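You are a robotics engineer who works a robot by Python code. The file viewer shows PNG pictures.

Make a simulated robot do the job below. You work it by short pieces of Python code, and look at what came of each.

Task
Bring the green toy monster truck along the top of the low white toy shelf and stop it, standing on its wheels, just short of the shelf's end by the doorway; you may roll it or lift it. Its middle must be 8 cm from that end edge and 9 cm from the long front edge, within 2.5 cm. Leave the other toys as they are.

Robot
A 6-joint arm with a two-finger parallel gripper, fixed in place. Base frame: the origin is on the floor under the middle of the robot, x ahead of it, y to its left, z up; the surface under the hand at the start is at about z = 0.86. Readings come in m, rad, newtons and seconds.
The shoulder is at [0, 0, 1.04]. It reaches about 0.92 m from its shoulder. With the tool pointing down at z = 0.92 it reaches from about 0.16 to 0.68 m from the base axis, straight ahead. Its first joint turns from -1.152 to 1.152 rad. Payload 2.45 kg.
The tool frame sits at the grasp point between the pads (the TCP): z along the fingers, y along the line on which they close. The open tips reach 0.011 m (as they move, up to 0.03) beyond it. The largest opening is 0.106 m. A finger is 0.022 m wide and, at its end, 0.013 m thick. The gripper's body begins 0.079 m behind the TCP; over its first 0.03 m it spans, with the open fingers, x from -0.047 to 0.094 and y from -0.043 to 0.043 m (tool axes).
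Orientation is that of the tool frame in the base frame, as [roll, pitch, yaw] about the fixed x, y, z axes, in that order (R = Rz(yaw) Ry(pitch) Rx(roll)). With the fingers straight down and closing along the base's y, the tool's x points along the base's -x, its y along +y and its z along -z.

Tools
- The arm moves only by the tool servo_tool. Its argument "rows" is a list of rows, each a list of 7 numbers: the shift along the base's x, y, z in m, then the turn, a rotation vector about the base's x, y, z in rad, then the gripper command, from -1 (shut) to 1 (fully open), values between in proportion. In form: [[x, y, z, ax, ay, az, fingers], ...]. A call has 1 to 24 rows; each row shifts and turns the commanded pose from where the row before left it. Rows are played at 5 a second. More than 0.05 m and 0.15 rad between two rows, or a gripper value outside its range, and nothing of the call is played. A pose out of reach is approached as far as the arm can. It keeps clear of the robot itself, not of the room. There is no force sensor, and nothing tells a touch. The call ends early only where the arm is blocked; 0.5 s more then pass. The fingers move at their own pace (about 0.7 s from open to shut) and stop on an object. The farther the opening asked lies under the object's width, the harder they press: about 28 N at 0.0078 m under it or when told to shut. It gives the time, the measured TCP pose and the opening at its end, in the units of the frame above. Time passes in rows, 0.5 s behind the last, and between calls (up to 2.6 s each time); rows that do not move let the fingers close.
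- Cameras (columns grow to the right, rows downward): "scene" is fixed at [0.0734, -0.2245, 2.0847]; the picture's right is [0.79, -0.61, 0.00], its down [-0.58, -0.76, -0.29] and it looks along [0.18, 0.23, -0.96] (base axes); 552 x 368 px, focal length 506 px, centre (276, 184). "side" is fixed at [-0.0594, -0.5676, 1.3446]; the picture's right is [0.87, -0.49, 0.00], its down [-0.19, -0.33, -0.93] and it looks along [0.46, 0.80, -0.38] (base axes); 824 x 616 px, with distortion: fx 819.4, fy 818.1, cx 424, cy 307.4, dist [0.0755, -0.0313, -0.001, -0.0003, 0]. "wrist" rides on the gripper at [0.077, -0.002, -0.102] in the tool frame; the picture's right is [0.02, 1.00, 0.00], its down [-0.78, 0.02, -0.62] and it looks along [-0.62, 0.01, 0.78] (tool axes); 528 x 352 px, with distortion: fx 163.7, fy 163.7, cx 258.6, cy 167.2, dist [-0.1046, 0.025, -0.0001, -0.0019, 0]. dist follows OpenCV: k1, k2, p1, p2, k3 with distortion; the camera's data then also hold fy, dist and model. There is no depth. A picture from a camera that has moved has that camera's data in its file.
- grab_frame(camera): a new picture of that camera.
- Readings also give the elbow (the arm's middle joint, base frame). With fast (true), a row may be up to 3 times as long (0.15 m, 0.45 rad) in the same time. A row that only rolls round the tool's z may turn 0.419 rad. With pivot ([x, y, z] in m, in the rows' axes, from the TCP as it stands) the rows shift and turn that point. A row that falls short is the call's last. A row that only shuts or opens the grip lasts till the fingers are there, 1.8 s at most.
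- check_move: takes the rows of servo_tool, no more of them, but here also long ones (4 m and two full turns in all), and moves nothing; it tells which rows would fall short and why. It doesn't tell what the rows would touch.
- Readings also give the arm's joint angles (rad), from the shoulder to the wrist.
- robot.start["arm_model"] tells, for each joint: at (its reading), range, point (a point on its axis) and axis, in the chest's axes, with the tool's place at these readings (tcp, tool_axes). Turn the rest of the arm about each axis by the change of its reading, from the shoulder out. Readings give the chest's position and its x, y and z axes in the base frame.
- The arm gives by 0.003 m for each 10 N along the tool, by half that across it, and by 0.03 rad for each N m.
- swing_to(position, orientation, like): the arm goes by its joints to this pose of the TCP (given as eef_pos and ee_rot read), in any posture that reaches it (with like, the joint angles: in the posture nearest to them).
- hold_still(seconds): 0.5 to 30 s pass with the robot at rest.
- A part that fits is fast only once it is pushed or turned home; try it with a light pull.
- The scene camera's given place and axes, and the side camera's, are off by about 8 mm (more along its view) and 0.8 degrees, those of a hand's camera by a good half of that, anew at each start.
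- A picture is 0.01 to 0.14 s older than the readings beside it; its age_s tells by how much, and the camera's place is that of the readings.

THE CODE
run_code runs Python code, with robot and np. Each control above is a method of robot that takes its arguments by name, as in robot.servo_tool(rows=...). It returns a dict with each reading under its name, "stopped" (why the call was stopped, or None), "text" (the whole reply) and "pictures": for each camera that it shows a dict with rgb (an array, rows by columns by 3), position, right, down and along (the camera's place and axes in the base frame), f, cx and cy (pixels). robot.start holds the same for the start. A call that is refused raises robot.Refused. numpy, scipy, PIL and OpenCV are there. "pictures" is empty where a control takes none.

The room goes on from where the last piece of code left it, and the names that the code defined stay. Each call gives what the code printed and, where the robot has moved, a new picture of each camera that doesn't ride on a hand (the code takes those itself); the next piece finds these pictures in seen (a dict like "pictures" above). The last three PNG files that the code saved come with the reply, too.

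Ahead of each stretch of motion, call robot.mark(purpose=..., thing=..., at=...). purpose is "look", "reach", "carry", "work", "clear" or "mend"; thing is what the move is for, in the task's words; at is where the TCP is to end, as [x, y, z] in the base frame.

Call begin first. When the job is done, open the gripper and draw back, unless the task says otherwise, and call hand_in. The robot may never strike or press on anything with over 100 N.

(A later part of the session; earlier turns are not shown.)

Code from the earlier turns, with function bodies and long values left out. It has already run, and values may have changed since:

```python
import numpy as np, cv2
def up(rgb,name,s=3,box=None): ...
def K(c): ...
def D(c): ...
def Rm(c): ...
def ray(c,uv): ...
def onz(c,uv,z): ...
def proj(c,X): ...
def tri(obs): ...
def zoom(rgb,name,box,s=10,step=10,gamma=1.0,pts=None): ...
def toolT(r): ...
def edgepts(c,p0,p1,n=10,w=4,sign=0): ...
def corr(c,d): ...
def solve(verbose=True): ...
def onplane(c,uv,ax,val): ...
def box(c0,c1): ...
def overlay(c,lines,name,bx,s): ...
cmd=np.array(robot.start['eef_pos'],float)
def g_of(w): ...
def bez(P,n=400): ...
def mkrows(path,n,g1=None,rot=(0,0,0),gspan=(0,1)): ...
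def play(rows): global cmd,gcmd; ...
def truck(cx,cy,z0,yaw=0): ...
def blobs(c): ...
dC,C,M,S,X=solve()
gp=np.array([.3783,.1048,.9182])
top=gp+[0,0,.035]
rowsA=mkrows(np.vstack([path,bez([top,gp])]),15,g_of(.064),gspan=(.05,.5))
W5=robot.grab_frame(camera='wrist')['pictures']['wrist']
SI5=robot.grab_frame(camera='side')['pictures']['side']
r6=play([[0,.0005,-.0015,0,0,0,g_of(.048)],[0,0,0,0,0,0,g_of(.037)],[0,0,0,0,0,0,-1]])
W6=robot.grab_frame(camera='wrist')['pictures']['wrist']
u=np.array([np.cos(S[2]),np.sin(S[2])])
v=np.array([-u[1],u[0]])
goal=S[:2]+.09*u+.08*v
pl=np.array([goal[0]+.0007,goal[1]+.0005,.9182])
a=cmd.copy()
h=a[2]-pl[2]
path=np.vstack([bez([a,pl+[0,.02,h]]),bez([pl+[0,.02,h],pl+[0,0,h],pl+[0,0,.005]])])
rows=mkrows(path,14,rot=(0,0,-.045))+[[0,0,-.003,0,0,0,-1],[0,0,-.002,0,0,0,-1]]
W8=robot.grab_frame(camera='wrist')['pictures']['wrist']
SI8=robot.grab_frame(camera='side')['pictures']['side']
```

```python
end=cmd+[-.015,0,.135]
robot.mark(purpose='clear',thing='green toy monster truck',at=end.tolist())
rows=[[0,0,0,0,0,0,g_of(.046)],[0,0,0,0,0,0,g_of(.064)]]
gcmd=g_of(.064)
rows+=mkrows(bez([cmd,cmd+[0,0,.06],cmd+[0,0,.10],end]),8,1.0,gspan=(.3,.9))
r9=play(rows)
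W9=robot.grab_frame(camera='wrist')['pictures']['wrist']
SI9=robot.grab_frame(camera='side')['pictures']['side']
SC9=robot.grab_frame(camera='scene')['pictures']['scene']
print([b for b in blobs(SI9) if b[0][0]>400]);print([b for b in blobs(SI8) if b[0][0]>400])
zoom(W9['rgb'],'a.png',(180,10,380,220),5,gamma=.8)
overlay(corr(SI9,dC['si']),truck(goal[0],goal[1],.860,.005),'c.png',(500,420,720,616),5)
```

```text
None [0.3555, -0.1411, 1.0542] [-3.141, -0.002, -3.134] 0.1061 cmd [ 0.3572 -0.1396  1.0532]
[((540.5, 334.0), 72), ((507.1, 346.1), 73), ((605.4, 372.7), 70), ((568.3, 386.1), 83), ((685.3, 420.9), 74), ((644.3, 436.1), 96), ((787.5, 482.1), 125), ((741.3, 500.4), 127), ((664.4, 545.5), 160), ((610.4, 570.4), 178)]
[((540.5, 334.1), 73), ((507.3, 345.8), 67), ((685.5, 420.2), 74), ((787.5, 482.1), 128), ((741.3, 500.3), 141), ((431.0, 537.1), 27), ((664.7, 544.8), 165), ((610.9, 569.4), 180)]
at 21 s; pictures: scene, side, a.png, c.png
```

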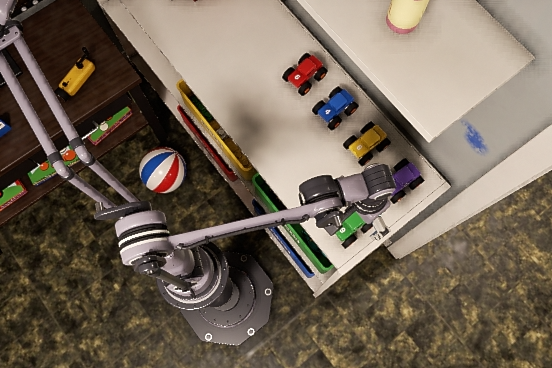

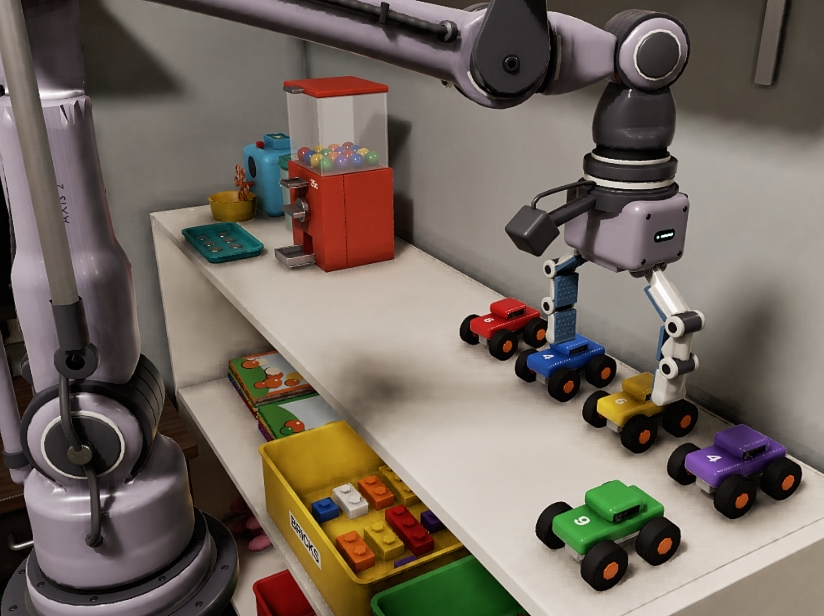

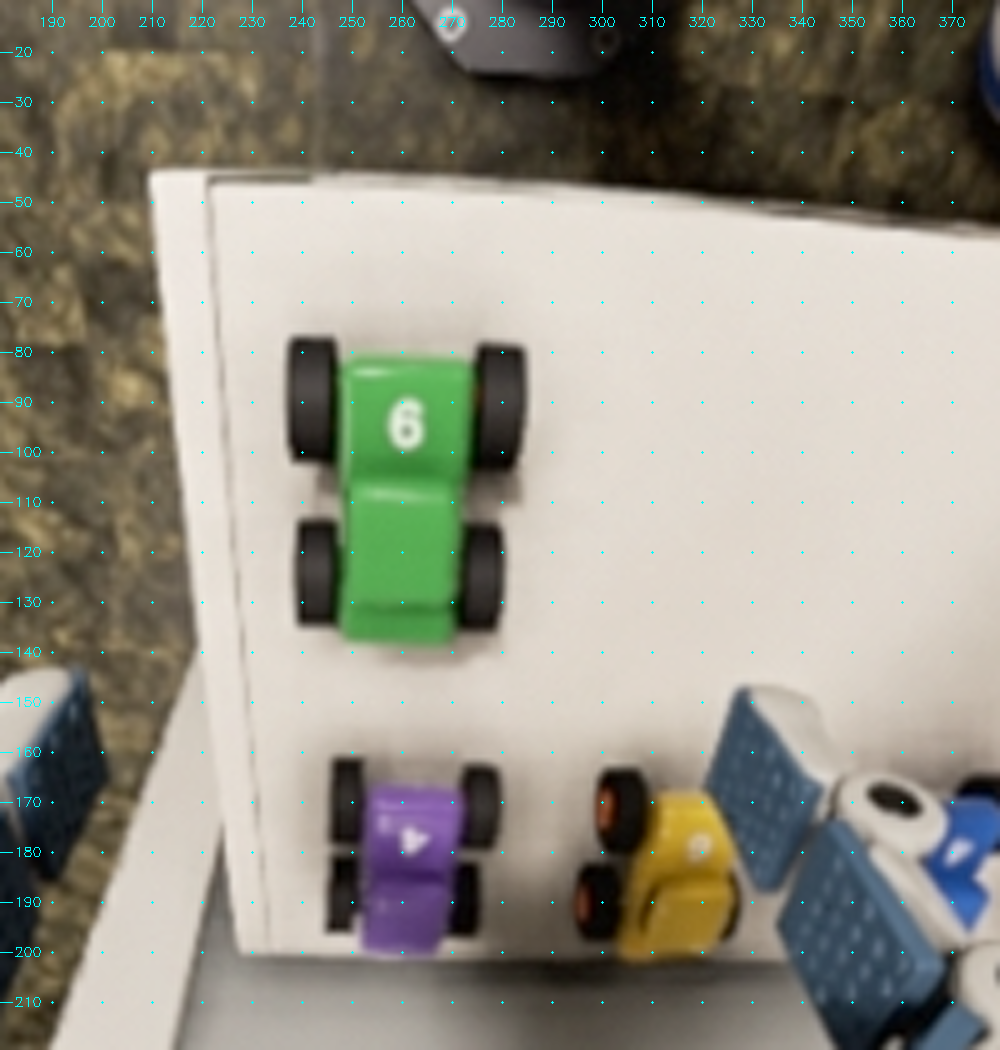

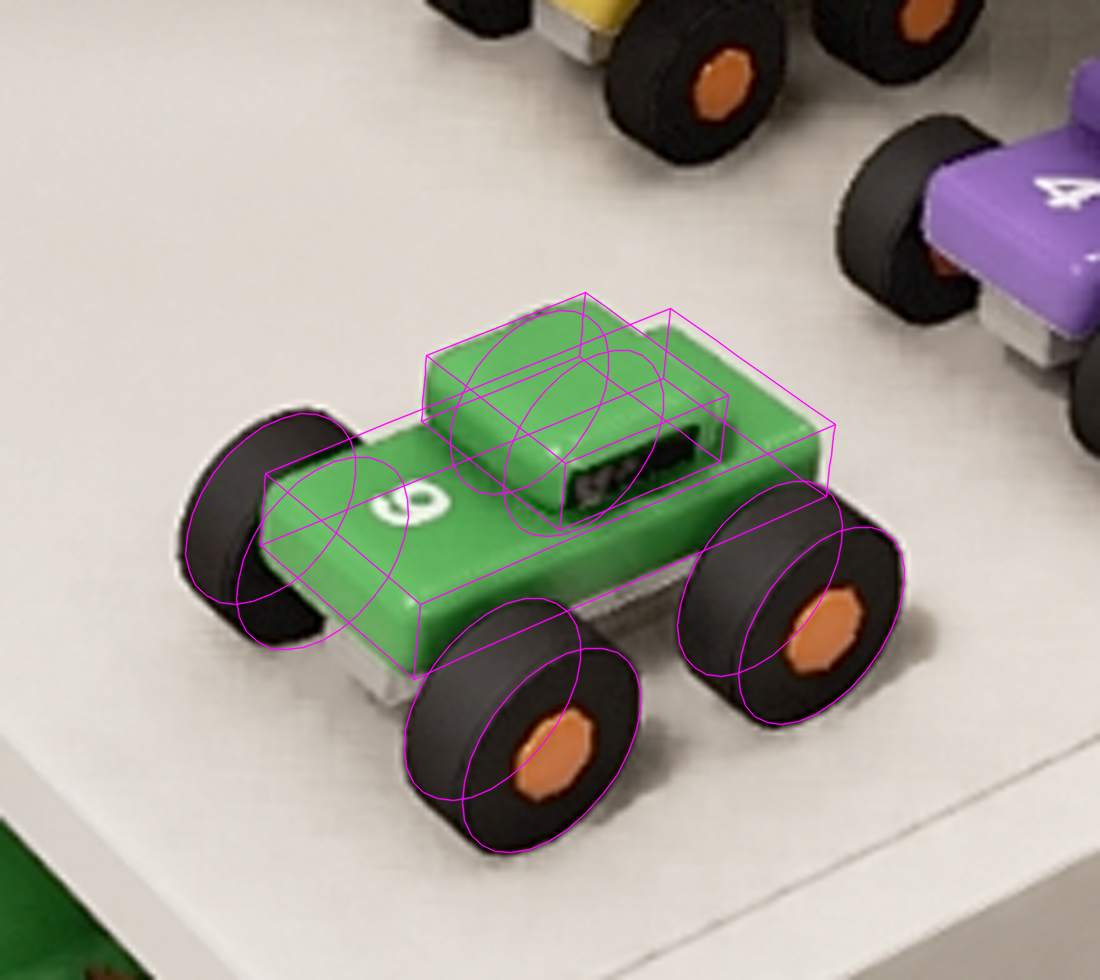

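```python
s=robot.grab_frame(camera='side')['pictures']['side']
print([b for b in blobs(s) if b[0][0]>400])
cw=corr(W9,dC['w'])
six,e=tri([(cw,np.array((260.8,94.3))),(C['si'],np.array((581.5,520)))]);mid=six[:2]+[.0295,0]
print(six,e,'from front',(mid-S[:2])@u,'from end',(mid-S[:2])@v)
print('wrist only: corner',onz(cw,(209.5,43.8),.859),'front',onz(cw,(260,45.5),.859),'end',onz(cw,(216.3,110),.859),'six',onz(cw,(260.8,94.3),.903))
```

```text
[((540.5, 334.0), 72), ((507.1, 346.1), 73), ((605.4, 372.7), 70), ((568.4, 386.1), 82), ((685.3, 420.9), 74), ((644.3, 436.1), 96), ((787.5, 482.1), 125), ((741.4, 500.5), 128), ((664.5, 545.5), 159), ((610.4, 570.4), 178)]
[ 0.34167302 -0.13891964  0.90319099] [array([ 0.1, -0.1]), array([ 0.2, -0. ])] from front 0.08969700368162042 from end 0.08119912757233659
wrist only: corner [ 0.27951676 -0.21809681  0.859     ] front [ 0.28012829 -0.14184641  0.859     ] end [ 0.38306807 -0.21863267  0.859     ] six [ 0.34188714 -0.1390233   0.903     ]
at 21 s; pictures: none, as the robot has not moved
```

Request:
hand_in()

```text
Handed in.
```

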